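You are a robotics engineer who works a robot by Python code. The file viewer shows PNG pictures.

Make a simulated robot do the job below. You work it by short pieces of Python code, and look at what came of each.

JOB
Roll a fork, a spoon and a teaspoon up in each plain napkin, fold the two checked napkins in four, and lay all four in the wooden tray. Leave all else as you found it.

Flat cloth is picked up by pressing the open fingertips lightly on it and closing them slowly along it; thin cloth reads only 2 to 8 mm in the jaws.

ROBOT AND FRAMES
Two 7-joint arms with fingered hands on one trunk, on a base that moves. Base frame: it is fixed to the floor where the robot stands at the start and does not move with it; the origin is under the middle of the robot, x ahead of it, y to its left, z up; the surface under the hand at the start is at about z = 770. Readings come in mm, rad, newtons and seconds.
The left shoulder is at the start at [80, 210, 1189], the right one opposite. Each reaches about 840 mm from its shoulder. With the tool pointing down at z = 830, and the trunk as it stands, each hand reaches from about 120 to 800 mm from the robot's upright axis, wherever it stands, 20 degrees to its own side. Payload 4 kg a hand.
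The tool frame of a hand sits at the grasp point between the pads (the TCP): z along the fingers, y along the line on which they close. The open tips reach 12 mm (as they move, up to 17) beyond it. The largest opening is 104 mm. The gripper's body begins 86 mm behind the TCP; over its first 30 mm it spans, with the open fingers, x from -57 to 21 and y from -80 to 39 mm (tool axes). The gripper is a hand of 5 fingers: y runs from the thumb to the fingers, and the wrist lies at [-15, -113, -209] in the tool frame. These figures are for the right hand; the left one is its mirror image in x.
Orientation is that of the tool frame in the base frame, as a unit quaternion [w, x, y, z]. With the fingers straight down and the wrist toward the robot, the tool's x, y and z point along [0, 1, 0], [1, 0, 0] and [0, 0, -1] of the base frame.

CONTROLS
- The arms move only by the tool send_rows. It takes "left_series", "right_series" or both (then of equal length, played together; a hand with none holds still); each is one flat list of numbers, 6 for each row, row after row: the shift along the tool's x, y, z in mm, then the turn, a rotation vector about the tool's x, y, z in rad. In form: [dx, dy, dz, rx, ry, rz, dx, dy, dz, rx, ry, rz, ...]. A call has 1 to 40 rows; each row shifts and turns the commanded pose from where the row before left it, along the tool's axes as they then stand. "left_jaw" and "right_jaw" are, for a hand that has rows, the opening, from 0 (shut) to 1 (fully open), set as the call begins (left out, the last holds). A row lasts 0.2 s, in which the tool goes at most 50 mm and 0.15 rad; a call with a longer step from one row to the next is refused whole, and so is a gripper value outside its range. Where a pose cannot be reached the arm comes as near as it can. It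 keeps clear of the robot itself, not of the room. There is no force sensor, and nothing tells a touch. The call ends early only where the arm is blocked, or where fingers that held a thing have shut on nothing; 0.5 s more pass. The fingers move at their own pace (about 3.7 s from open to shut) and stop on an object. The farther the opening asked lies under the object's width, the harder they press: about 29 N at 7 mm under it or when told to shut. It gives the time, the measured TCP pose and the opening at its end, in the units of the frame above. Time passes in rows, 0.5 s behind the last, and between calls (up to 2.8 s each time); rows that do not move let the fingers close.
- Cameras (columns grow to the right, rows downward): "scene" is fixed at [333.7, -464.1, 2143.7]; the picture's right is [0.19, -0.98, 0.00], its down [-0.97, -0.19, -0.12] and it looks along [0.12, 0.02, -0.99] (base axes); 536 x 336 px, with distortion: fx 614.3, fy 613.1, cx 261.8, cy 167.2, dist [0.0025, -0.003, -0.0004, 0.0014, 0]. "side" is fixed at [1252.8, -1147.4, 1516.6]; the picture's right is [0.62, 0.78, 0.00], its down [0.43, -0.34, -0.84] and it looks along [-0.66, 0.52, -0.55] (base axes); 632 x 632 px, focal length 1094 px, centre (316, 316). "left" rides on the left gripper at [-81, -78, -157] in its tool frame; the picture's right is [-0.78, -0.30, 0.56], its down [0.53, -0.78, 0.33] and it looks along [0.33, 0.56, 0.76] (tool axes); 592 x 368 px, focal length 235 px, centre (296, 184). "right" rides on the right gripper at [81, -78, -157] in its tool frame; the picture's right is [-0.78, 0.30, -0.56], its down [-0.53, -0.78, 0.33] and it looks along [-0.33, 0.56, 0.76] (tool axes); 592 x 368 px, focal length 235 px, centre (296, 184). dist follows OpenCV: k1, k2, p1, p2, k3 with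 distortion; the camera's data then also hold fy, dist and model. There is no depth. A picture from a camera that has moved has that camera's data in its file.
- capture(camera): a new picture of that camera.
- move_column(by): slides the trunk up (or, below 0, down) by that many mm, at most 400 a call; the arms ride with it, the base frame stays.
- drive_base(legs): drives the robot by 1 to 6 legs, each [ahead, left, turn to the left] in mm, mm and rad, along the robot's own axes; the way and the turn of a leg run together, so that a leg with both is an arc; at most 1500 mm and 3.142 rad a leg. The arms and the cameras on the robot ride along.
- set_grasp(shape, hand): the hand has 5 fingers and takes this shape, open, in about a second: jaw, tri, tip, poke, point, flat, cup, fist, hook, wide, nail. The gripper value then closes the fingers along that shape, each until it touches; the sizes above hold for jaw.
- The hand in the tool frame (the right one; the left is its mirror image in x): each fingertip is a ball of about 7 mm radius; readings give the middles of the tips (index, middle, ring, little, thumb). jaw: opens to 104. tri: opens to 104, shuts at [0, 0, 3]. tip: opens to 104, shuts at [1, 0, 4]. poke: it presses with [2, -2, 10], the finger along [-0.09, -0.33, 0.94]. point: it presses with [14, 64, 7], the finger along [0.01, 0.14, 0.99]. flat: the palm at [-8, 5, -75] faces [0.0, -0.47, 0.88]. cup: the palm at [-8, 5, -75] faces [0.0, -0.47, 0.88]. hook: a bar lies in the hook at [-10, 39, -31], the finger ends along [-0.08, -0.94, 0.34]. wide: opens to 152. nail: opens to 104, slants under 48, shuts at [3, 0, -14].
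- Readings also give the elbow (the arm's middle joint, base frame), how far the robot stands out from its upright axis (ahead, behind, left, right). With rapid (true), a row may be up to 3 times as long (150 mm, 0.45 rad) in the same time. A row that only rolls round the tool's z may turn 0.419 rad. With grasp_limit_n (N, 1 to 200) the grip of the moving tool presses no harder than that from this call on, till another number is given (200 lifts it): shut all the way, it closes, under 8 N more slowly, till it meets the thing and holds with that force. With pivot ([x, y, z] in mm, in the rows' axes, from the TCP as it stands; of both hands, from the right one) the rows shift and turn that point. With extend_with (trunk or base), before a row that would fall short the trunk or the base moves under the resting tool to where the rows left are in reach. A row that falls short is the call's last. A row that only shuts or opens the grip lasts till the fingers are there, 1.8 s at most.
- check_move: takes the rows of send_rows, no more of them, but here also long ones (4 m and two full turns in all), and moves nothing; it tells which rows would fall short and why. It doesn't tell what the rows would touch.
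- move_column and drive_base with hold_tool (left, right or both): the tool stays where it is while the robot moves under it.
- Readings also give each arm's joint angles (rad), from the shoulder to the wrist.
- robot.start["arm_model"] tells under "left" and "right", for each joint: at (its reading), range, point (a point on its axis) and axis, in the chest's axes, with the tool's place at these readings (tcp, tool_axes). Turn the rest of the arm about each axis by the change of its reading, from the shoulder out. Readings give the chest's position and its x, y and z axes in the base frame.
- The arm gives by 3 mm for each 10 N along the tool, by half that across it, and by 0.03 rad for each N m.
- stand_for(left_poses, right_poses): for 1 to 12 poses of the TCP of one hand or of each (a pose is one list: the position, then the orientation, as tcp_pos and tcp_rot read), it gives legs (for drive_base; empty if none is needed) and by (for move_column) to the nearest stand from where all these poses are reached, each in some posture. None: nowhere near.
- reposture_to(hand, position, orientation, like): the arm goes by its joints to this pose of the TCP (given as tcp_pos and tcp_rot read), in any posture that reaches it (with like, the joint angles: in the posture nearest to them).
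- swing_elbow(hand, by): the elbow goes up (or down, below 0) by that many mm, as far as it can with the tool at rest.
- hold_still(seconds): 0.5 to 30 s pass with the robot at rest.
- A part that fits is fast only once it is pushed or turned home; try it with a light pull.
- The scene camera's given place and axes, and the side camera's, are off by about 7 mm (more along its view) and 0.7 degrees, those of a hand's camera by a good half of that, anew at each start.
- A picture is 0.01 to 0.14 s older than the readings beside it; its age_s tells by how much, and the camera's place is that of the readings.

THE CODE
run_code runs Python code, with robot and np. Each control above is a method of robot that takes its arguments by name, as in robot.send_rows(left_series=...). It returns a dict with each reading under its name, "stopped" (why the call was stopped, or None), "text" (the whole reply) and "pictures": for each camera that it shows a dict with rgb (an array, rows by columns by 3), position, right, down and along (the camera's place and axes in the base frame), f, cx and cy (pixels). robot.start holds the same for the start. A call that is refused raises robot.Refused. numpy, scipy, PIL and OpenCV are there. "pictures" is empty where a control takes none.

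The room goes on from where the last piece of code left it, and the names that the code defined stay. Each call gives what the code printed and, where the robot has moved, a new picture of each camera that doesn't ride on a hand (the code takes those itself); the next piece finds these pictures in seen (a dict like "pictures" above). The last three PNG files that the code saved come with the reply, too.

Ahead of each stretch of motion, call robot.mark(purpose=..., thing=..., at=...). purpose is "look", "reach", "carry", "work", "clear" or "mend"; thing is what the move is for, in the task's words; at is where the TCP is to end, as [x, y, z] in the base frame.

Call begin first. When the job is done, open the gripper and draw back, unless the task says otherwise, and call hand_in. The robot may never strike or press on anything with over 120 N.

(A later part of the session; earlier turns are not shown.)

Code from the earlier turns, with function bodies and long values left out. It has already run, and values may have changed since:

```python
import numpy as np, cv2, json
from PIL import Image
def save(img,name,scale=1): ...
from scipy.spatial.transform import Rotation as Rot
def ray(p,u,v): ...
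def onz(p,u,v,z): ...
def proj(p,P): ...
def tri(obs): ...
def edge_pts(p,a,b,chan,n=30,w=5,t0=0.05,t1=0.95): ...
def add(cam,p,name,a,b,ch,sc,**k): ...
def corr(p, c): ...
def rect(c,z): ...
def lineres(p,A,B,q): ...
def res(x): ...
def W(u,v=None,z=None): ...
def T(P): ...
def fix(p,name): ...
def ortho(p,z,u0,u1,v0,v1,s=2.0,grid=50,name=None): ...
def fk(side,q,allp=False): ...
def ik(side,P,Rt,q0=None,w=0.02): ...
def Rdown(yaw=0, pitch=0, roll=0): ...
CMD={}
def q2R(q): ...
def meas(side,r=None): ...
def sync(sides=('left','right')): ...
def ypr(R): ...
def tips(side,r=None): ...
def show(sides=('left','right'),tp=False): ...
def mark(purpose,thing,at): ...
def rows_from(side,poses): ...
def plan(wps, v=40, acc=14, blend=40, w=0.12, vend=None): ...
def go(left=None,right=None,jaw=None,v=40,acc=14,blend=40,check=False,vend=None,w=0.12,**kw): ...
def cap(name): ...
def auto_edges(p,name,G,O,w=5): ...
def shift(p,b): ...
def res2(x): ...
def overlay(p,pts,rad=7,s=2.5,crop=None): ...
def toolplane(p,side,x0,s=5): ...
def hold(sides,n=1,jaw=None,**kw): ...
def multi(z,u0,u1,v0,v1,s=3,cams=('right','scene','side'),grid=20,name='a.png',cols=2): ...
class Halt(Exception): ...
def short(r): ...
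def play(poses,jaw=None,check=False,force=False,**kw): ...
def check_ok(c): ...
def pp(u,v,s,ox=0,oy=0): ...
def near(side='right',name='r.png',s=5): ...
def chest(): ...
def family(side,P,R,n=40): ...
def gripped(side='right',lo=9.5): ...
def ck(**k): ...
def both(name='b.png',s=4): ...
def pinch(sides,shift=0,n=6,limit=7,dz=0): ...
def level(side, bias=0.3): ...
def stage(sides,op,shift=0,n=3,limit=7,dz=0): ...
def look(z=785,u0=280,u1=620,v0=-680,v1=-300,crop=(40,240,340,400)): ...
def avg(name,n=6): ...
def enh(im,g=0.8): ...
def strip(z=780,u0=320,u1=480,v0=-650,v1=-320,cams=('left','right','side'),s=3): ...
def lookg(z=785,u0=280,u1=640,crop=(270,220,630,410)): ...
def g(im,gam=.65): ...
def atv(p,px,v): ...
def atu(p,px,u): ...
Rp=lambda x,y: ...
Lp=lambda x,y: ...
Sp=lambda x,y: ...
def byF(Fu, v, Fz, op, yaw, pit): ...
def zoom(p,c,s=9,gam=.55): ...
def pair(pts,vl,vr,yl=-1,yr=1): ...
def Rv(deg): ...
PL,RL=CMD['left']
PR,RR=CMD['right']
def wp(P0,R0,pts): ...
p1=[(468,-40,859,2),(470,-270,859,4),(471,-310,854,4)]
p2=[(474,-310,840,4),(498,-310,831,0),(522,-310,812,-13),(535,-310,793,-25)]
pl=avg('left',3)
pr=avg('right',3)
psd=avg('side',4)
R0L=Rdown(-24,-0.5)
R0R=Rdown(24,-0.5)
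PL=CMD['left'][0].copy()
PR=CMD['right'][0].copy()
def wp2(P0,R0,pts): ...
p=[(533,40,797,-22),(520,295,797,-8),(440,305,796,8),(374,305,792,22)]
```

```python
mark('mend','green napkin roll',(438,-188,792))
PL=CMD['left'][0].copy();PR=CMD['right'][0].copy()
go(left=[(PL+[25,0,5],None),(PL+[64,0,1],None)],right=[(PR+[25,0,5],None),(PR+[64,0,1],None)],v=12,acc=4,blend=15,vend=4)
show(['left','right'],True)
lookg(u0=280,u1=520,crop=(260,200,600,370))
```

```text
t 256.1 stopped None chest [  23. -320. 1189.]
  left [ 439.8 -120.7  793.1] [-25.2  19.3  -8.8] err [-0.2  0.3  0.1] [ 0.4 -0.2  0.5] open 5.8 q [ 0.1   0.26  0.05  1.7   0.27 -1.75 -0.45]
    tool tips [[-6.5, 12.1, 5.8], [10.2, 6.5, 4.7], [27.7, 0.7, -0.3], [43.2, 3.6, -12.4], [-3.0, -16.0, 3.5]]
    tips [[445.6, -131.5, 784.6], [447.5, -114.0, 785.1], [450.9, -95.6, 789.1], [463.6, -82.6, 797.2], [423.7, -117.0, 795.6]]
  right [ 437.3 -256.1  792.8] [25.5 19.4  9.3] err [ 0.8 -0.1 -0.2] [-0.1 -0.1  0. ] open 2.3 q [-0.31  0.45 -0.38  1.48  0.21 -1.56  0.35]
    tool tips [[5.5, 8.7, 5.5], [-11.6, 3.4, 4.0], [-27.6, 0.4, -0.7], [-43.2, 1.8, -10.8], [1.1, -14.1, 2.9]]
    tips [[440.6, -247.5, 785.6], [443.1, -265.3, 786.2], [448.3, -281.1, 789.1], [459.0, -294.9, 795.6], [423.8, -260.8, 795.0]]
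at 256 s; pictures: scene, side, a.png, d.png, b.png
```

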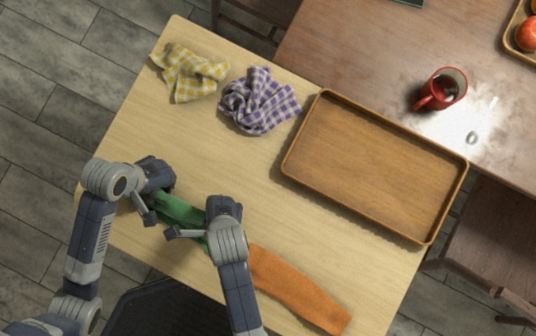

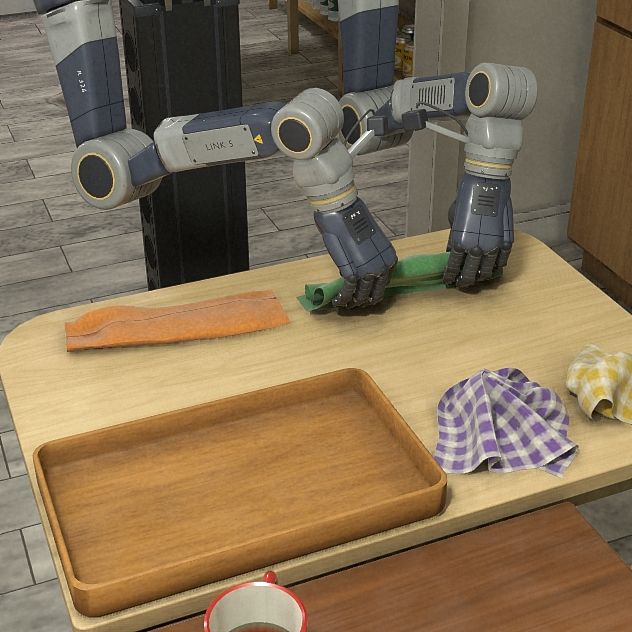

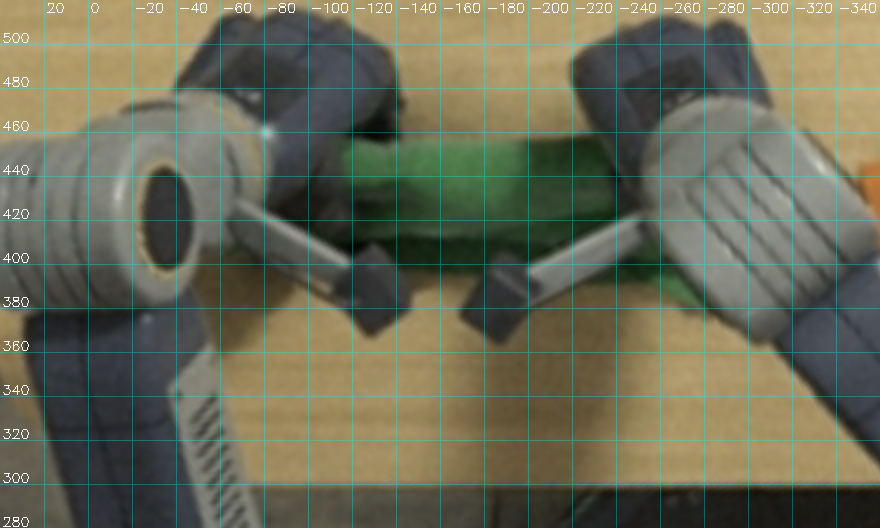

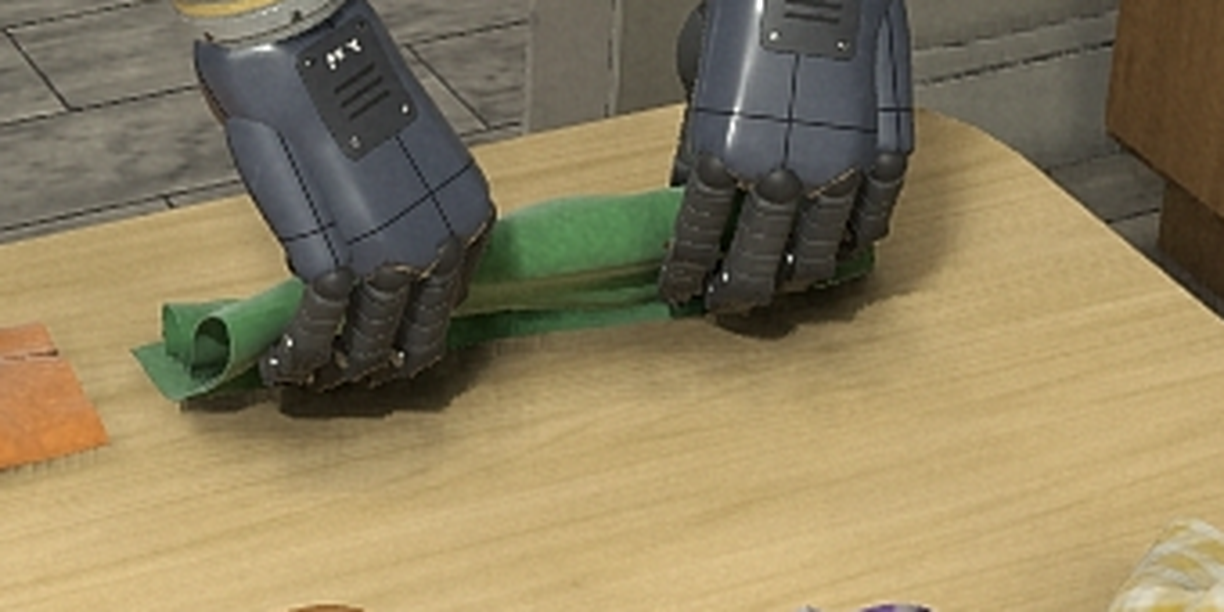

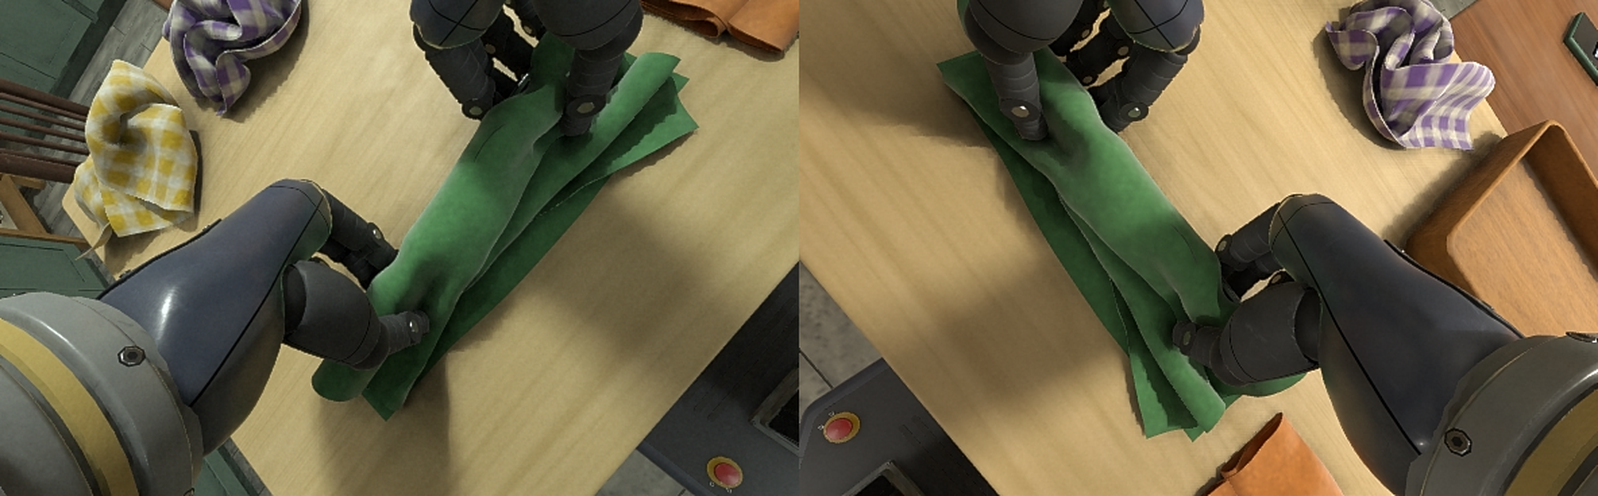

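```python
mark('mend','green napkin roll',(455,-188,835))
ps={}
for s in ('left','right'):
    P0,R_=CMD[s];ps[s]=[(P0+np.array([16*f,0,9*f]),Rv(-12*f)@R_) for f in np.arange(1,10)/9]
play(ps,jaw={'left':62,'right':62})
PL,RL=CMD['left'];PR,RR=CMD['right']
go(left=[(PL+[6,0,34],Rv(-10)@RL)],right=[(PR+[6,0,34],Rv(-10)@RR)],v=10,acc=4,vend=5)
show(['left','right'],True)
lookg(u0=280,u1=560,crop=(260,200,600,370))
```

```text
t 259.8 stopped None chest [  22. -320. 1189.]
  left [ 461.1 -120.8  836. ] [-23.9  -0.7   0.2] err [-0.9  0.2  0. ] [ 0.1 -0.2  0.2] open 62.3 q [ 0.11  0.09  0.07  1.96  0.35 -1.49 -0.54]
    tool tips [[-6.0, 38.2, 3.6], [11.1, 38.3, 3.9], [28.1, 39.3, 0.0], [40.7, 36.5, -11.6], [-0.2, -38.7, 2.0]]
    tips [[493.6, -141.7, 832.9], [500.6, -126.1, 832.6], [508.4, -111.0, 836.6], [510.8, -98.3, 848.2], [425.6, -105.3, 833.5]]
  right [ 458.3 -255.9  835.4] [23.9 -0.5  0.3] err [-0.2  0.1 -0.6] [-0.1  0.   0.3] open 59.8 q [-0.31  0.33 -0.46  1.72 -0.09 -1.4   0.38]
    tool tips [[6.1, 36.9, 3.2], [-10.6, 37.8, 3.3], [-27.1, 38.1, 0.0], [-42.9, 39.8, -12.3], [-0.2, -39.6, 2.7]]
    tips [[489.6, -235.3, 832.6], [497.2, -250.2, 832.4], [504.1, -265.2, 835.6], [512.0, -279.1, 847.8], [422.2, -272.1, 832.3]]
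at 260 s; pictures: scene, side, a.png, d.png, b.png
```

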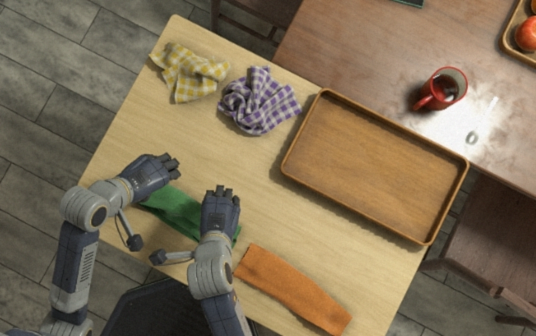

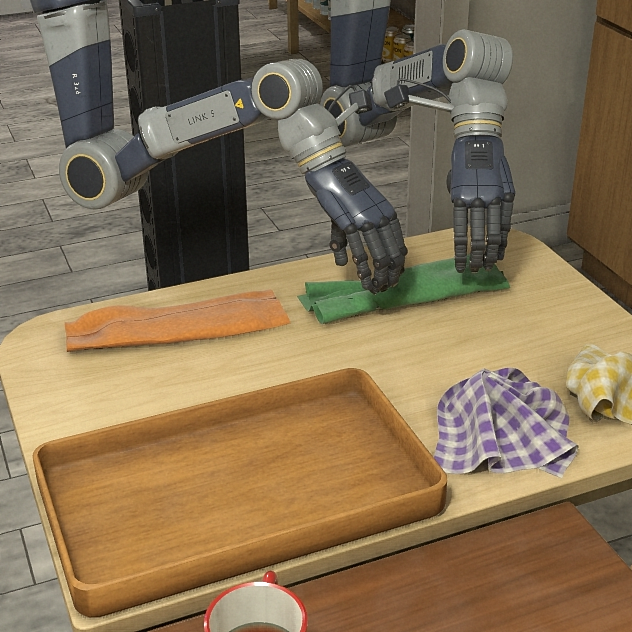

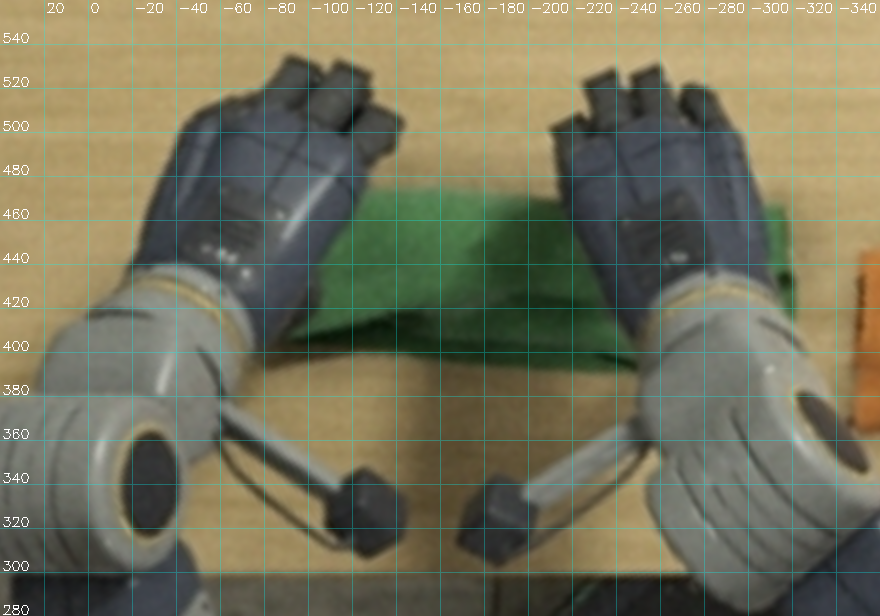

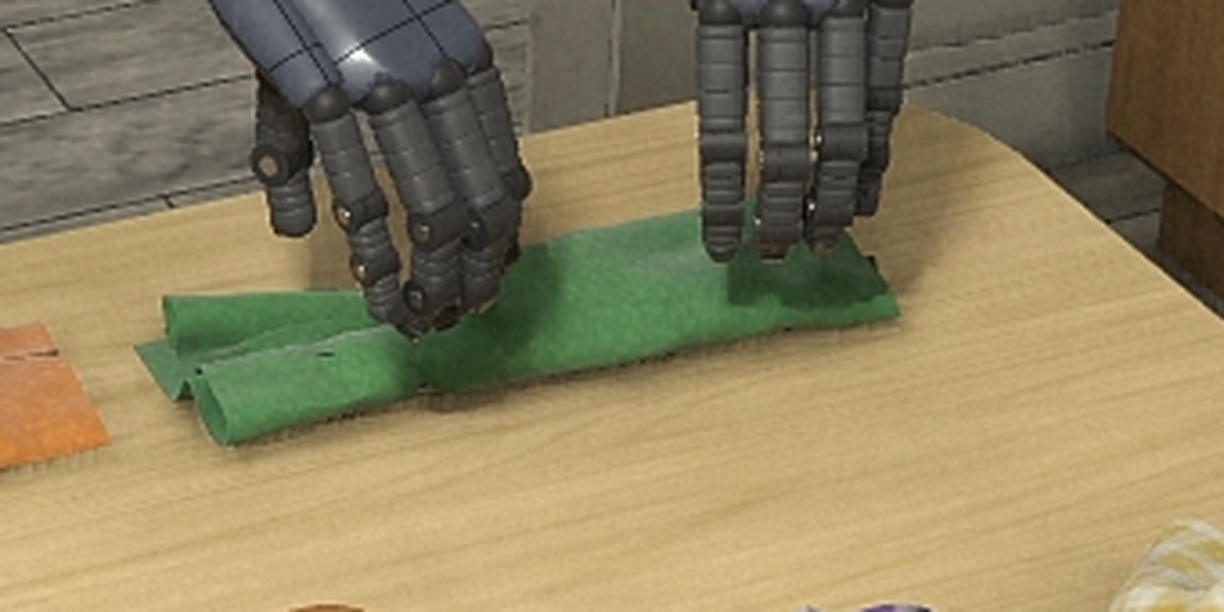

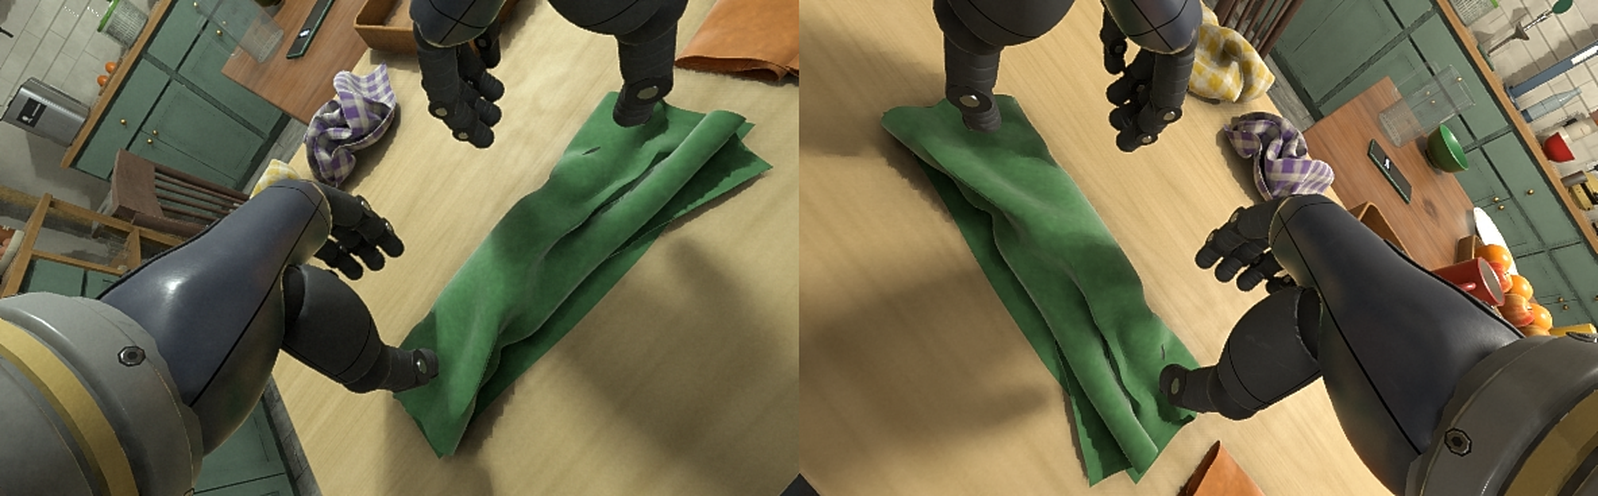

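```python
pl=avg('left',4);pr=avg('right',4);psd=avg('side',5)
ims=[]
for p in (pl,pr):
    q=dict(p);q['rgb']=g(enh(p['rgb']),.7);ims.append(ortho(q,780,365,495,-340,-20,4.2,grid=20))
Image.fromarray(np.vstack(ims)).save('a.png')
save(np.hstack([zoom(pl,(280,55,585,350),3,.55),zoom(pr,(50,60,330,355),3,.55)]),'b.png')
save(g(enh(psd['rgb'][245:335,285:520]),.7),'d.png',6)
```

```text
at 260 s; pictures: a.png, b.png, d.png
```

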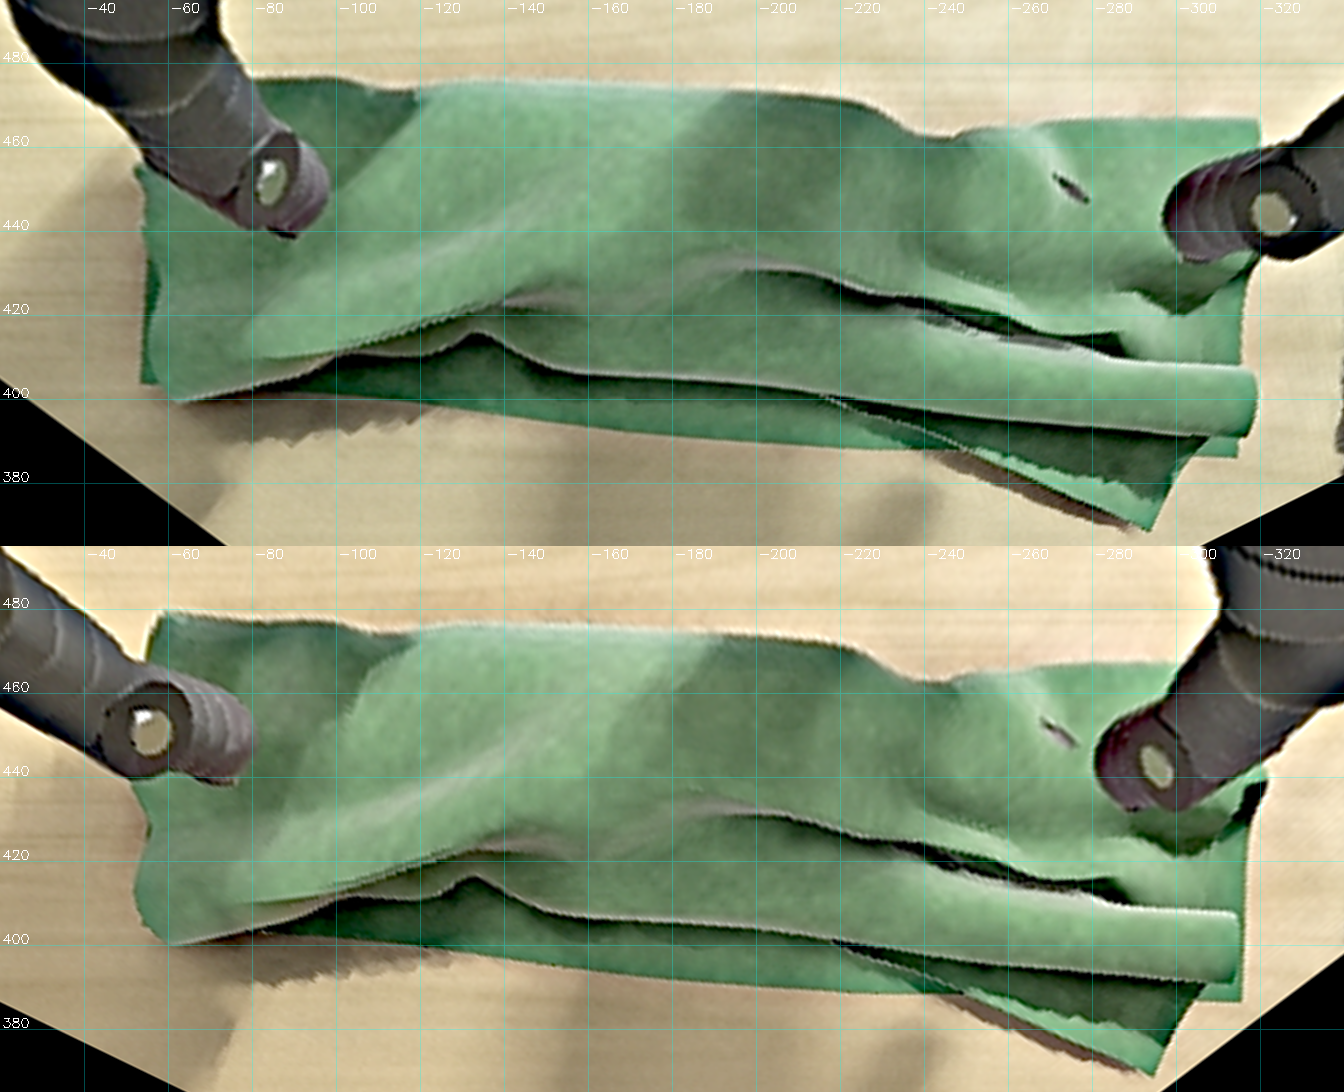

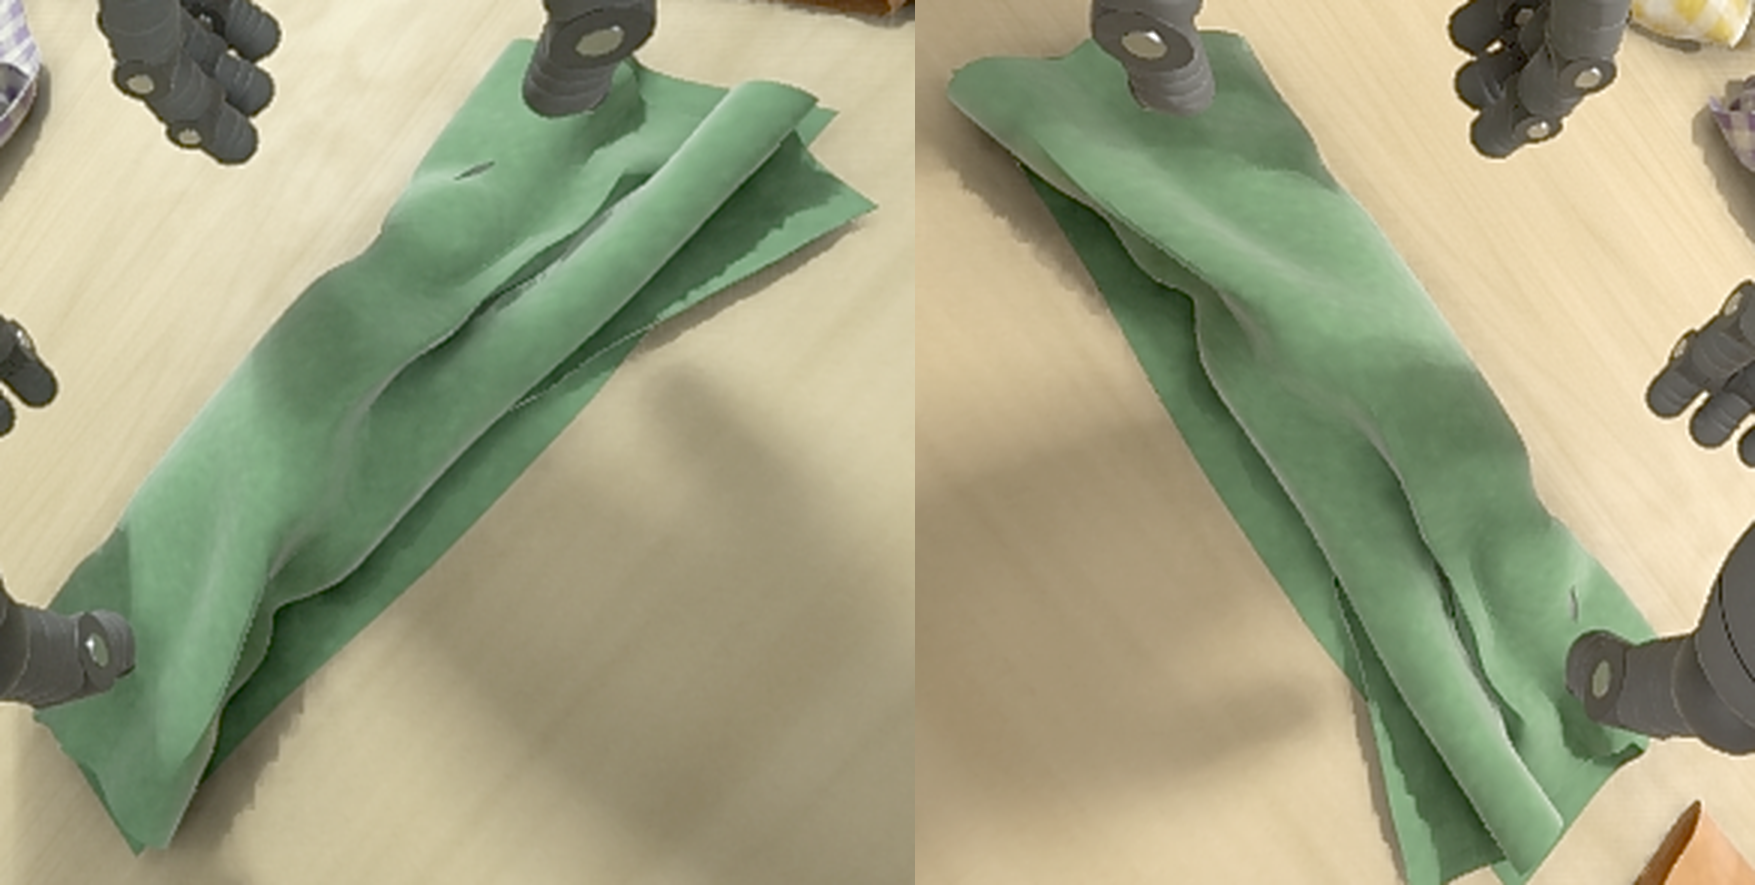

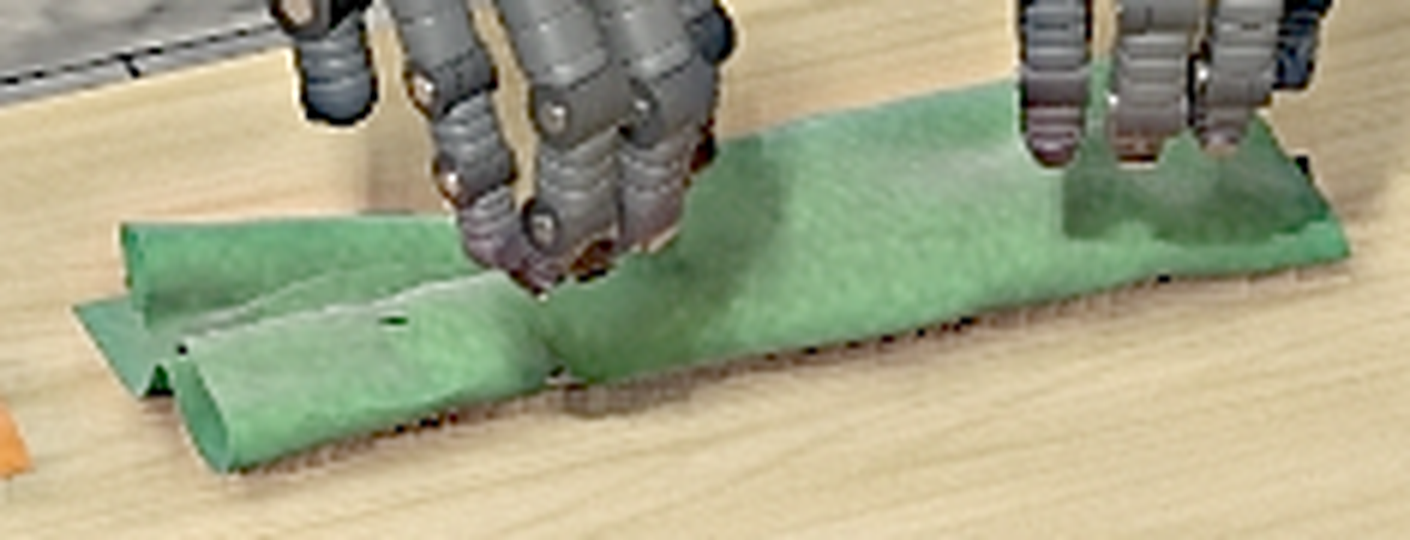

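```python
S2=lambda x,y:pp(x,y,6,285,245)
for nm,px,v in (('Rridge top',(128,228),-317),('Rridge base',(147,325),-314),('B corner',(75,307),-316),('B kink',(143,395),-316),('loop top',(183,350),-317),('loop base',(228,472),-318),('L a',(1268,118),-56),('L b',(1305,160),-54),('L c',(1348,255),-56)):
    print(nm,atv(psd,S2(*px),v).round())
Lb=lambda x,y:pp(x,y,3,280,55);Rb=lambda x,y:pp(x-915,y,3,50,60)
for nm,a,b in (('A corner',(877,206),None),('tine',(493,163),(1577,618)),('notch',(275,607),(1192,295)),('L ridge tip',(168,848),(952,85)),('R ridge end',(815,98),(1528,875))):
    if b: X,e=tri([(pl,*Lb(*a)),(pr,*Rb(*b))]);print(nm,T(X).round(),e)
X,e=tri([(pl,*Lb(493,163)),(psd,*S2(380,321))]);print('tine',T(X).round(),e)
X,e=tri([(pl,*Lb(790,85)),(psd,*S2(128,228))]);print('R ridge',T(X).round(),e)
X,e=tri([(pr,*Rb(965,65)),(psd,*S2(1262,112))]);print('L ridge',T(X).round(),e)
```

```text
Rridge top [ 414. -317.  804.]
Rridge base [ 417. -314.  781.]
B corner [ 379. -316.  764.]
B kink [ 419. -316.  765.]
loop top [ 445. -317.  791.]
loop base [ 471. -318.  777.]
L a [442. -56. 788.]
L b [456. -54. 784.]
L c [479. -56. 773.]
tine [ 442. -272.  792.] [0.7, 0.7]
notch [ 414. -135.  788.] [0.3, 0.3]
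L ridge tip [397. -71. 797.] [1.9, 1.9]
R ridge end [ 391. -311.  788.] [0.4, 0.4]
tine [ 444. -273.  788.] [1.3, 1.3]
R ridge [ 395. -310.  792.] [0.3, 0.3]
L ridge [412. -40. 767.] [2.7, 2.7]
at 260 s; pictures: none, as the robot has not moved
```

```python
mark('mend','green napkin',(405,-185,790))
go(left=[((414,-74,822),Rdown(-3,0)),((410,-72,789),Rdown(-2,0))],right=[((404,-294,822),Rdown(3,0)),((400,-297,789),Rdown(2,0))],jaw={'left':42,'right':36},v=16,acc=6,blend=14,w=0.11,vend=4)
both('a.png')
stage(['left','right'],0,shift=0,n=8,limit=7)
show(['left','right'],True)
both('b.png')
save(cap('side')['rgb'][230:345,270:530],'d.png',5)
```

```text
t 265.7 stopped None chest [  22. -320. 1189.]
  left [409.4 -71.5 789.5] [-2.1 -0.3  0.1] err [-0.6  0.5  0.5] [-0.1 -0.3  0.1] open 0.0 q [ 0.15 -0.2   0.11  2.04  0.21 -1.22 -0.3 ]
    tool tips [[-5.5, 3.2, 3.3], [11.4, 1.4, 3.8], [27.6, 0.1, 0.0], [43.2, 0.8, -11.8], [2.5, -3.8, 2.8]]
    tips [[412.4, -77.1, 786.2], [411.2, -60.2, 785.7], [410.5, -44.0, 789.5], [411.7, -28.4, 801.3], [405.7, -68.9, 786.7]]
  right [ 400.1 -297.3  788.8] [ 2.1 -0.2  0. ] err [ 0.1 -0.3 -0.2] [ 0.1 -0.2  0. ] open 0.0 q [-0.39  0.08 -0.49  1.81 -0.44 -1.43  0.82]
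    tool tips [[7.4, 3.9, 4.4], [-11.2, 0.9, 5.2], [-28.0, 0.2, -0.3], [-43.3, 2.1, -12.6], [-0.3, -9.9, 3.4]]
    tips [[403.8, -289.8, 784.4], [401.5, -308.5, 783.6], [401.3, -325.3, 789.1], [403.8, -340.5, 801.4], [390.3, -298.0, 785.4]]
at 266 s; pictures: scene, side, a.png, b.png, d.png
```

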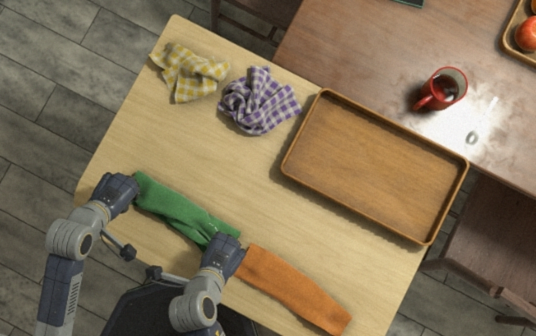

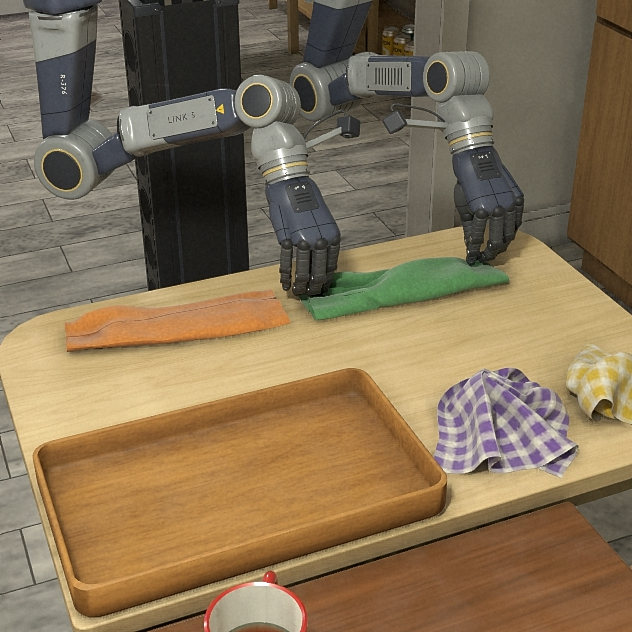

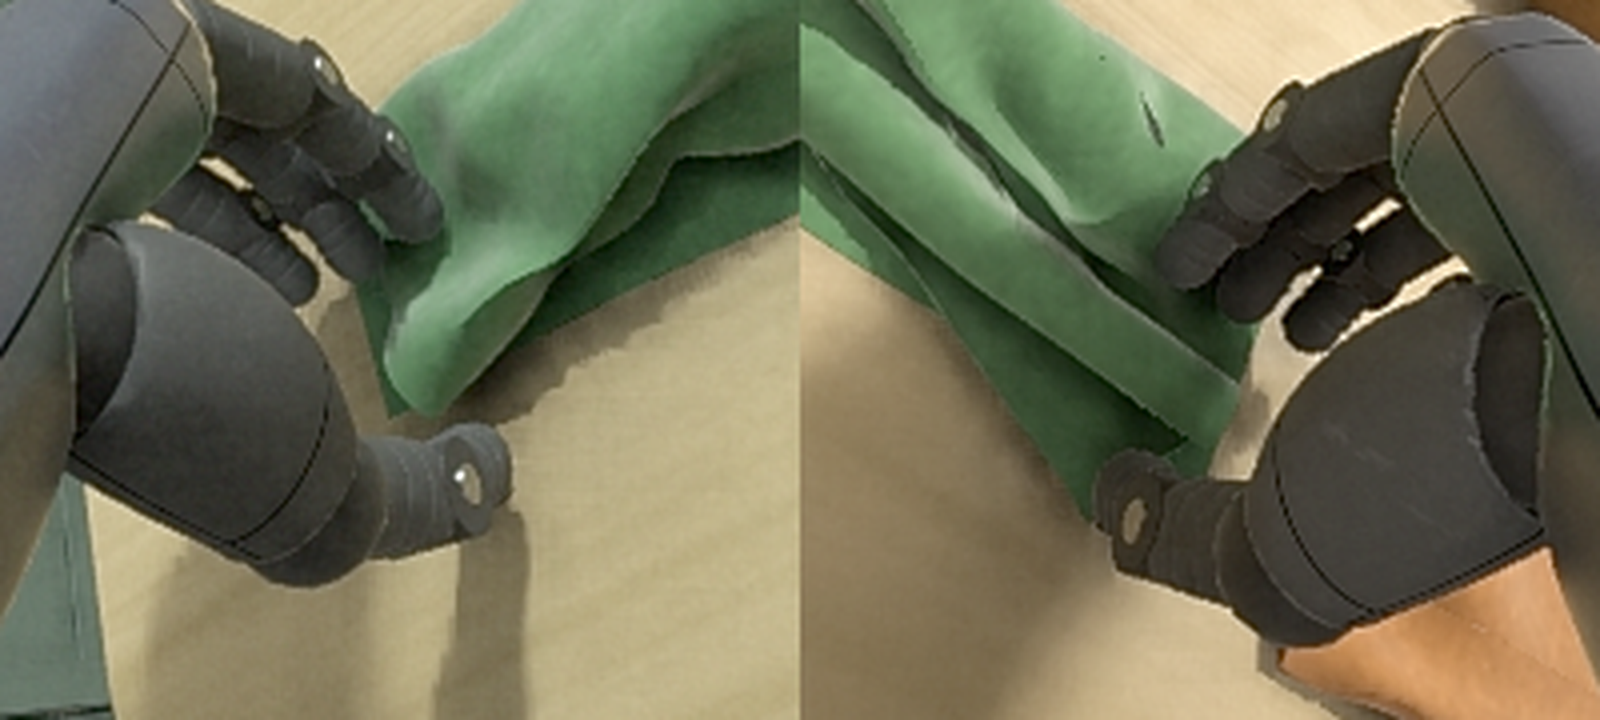

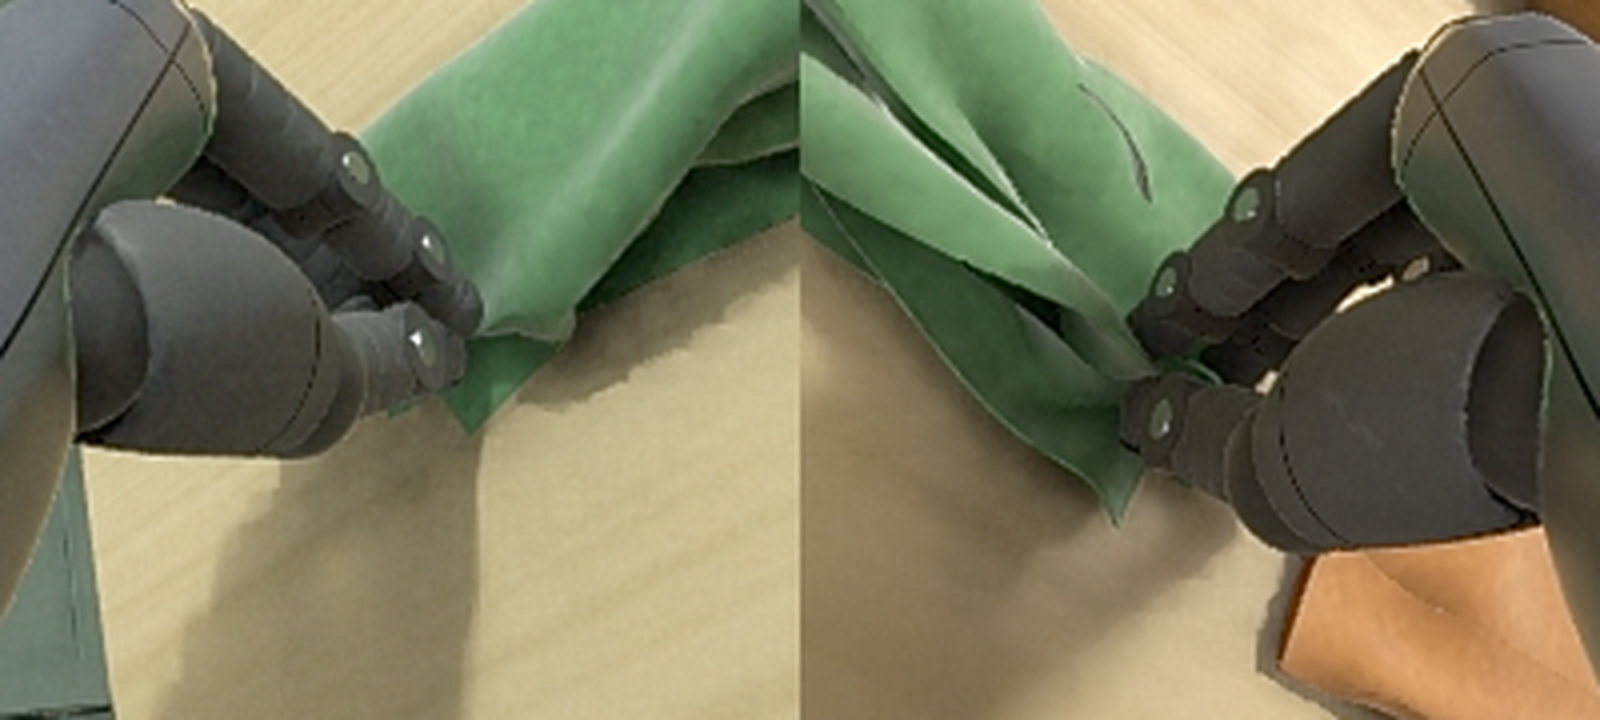

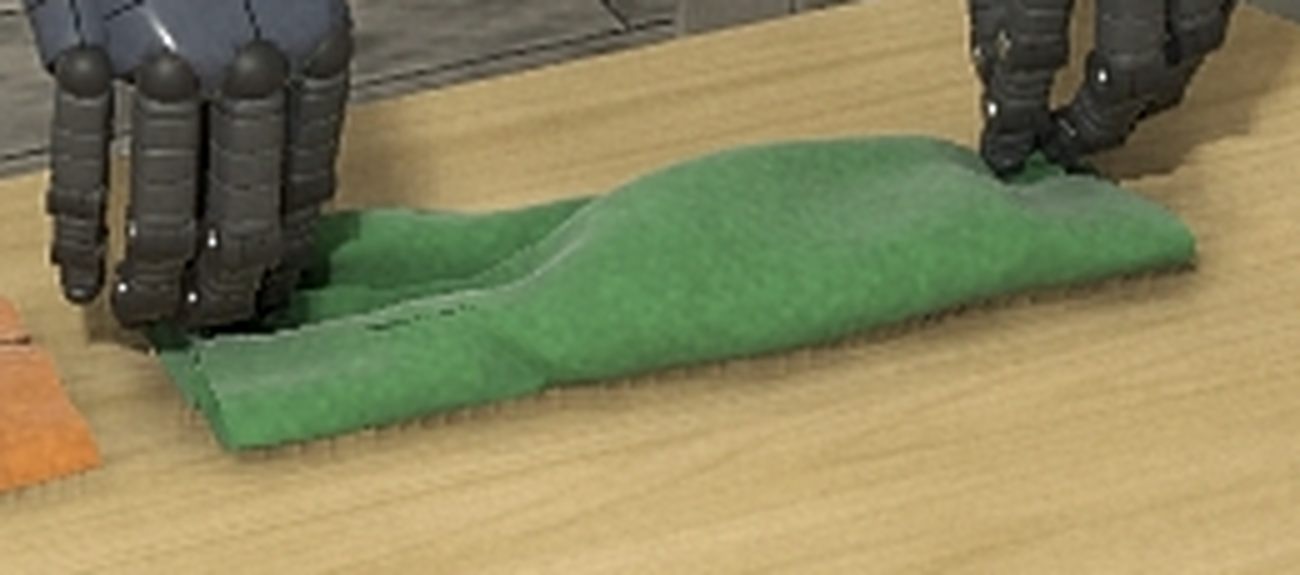

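```python
mark('mend','green napkin',(440,-185,835))
go(left=[((418,-72,815),Rdown(-2,-3)),((444,-72,836),Rdown(-2,-10))],right=[((408,-297,815),Rdown(2,-3)),((436,-297,836),Rdown(2,-10))],v=9,acc=3,blend=14,w=0.05,vend=3)
show(['left','right'],False)
lookg(u0=280,u1=560,crop=(260,200,600,370))
```

```text
t 267.9 stopped None chest [  22. -320. 1189.]
  left [443.3 -71.4 836.5] [ -1.9 -10.    0.1] err [-0.7  0.6  0.5] [0.1 0.  0.1] open 0.0 q [ 0.15 -0.16  0.11  2.1   0.25 -1.15 -0.3 ]
  right [ 436.8 -296.9  835.5] [  2.2 -10.    0.3] err [ 0.8  0.1 -0.5] [0.2 0.  0.3] open 0.0 q [-0.38  0.12 -0.5   1.86 -0.54 -1.39  0.8 ]
at 268 s; pictures: scene, side, a.png, d.png, b.png
```

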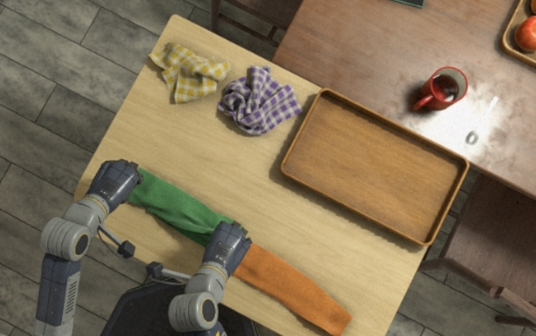

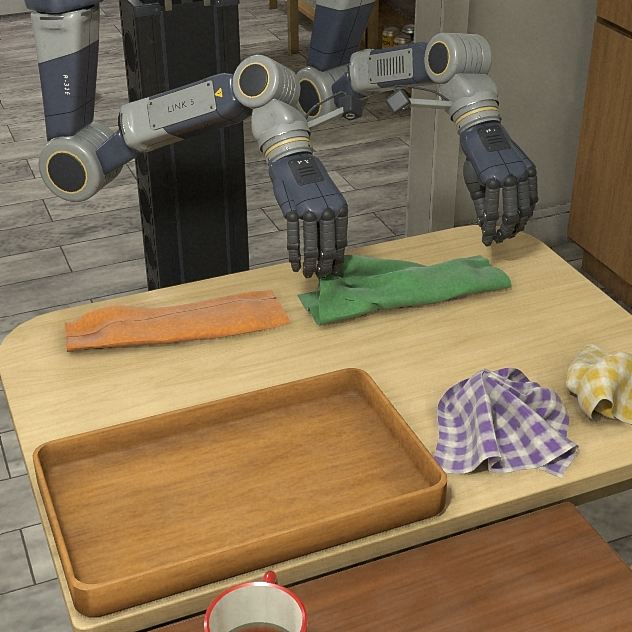

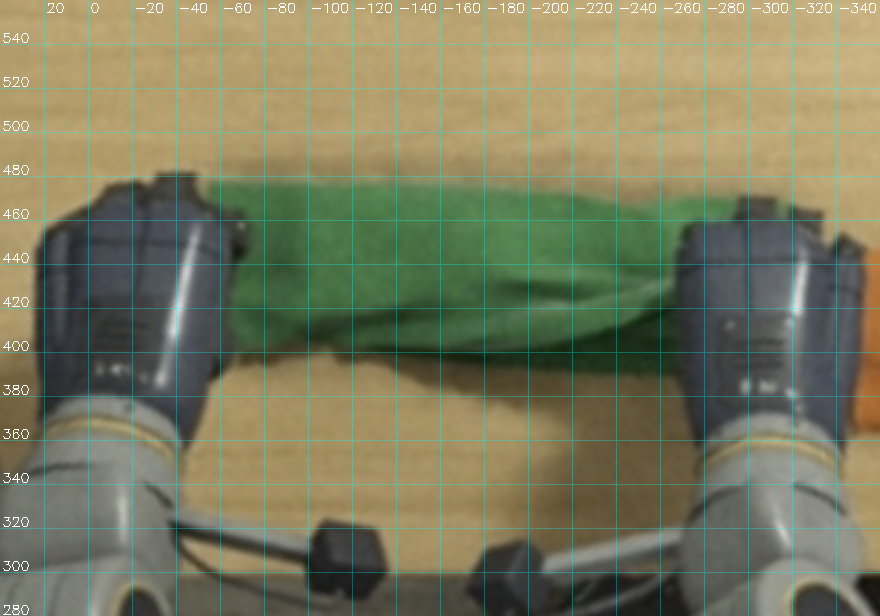

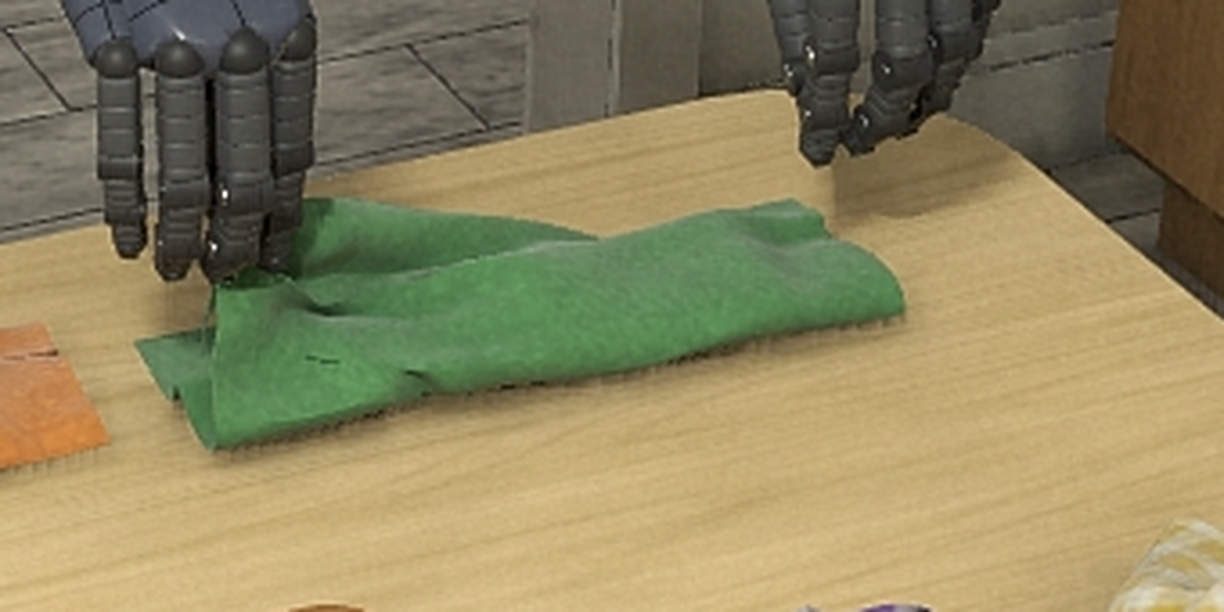

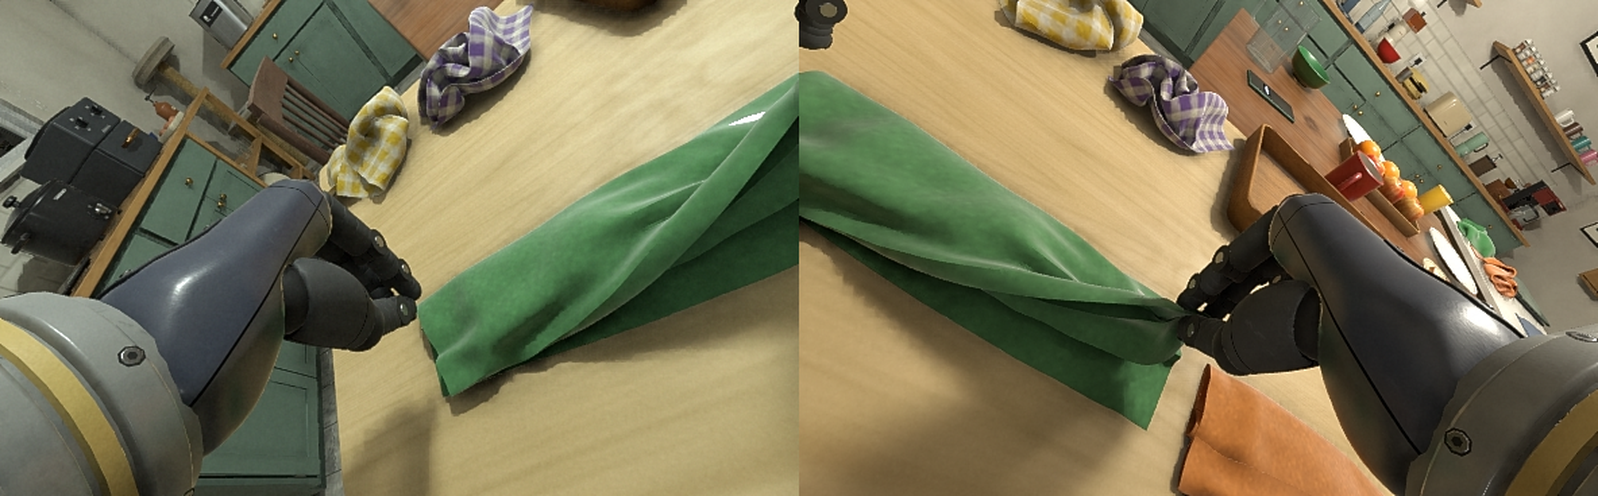

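```python
pl=avg('left',4);pr=avg('right',4);psd=avg('side',6);psc=avg('scene',5)
save(zoom(pl,(440,40,592,200),7,.7),'a.png')
save(zoom(pr,(100,130,330,330),5,.6),'b.png')
save(g(enh(psd['rgb'][245:335,290:430]),.7),'d.png',10)
```

```text
at 268 s; pictures: a.png, b.png, d.png
```

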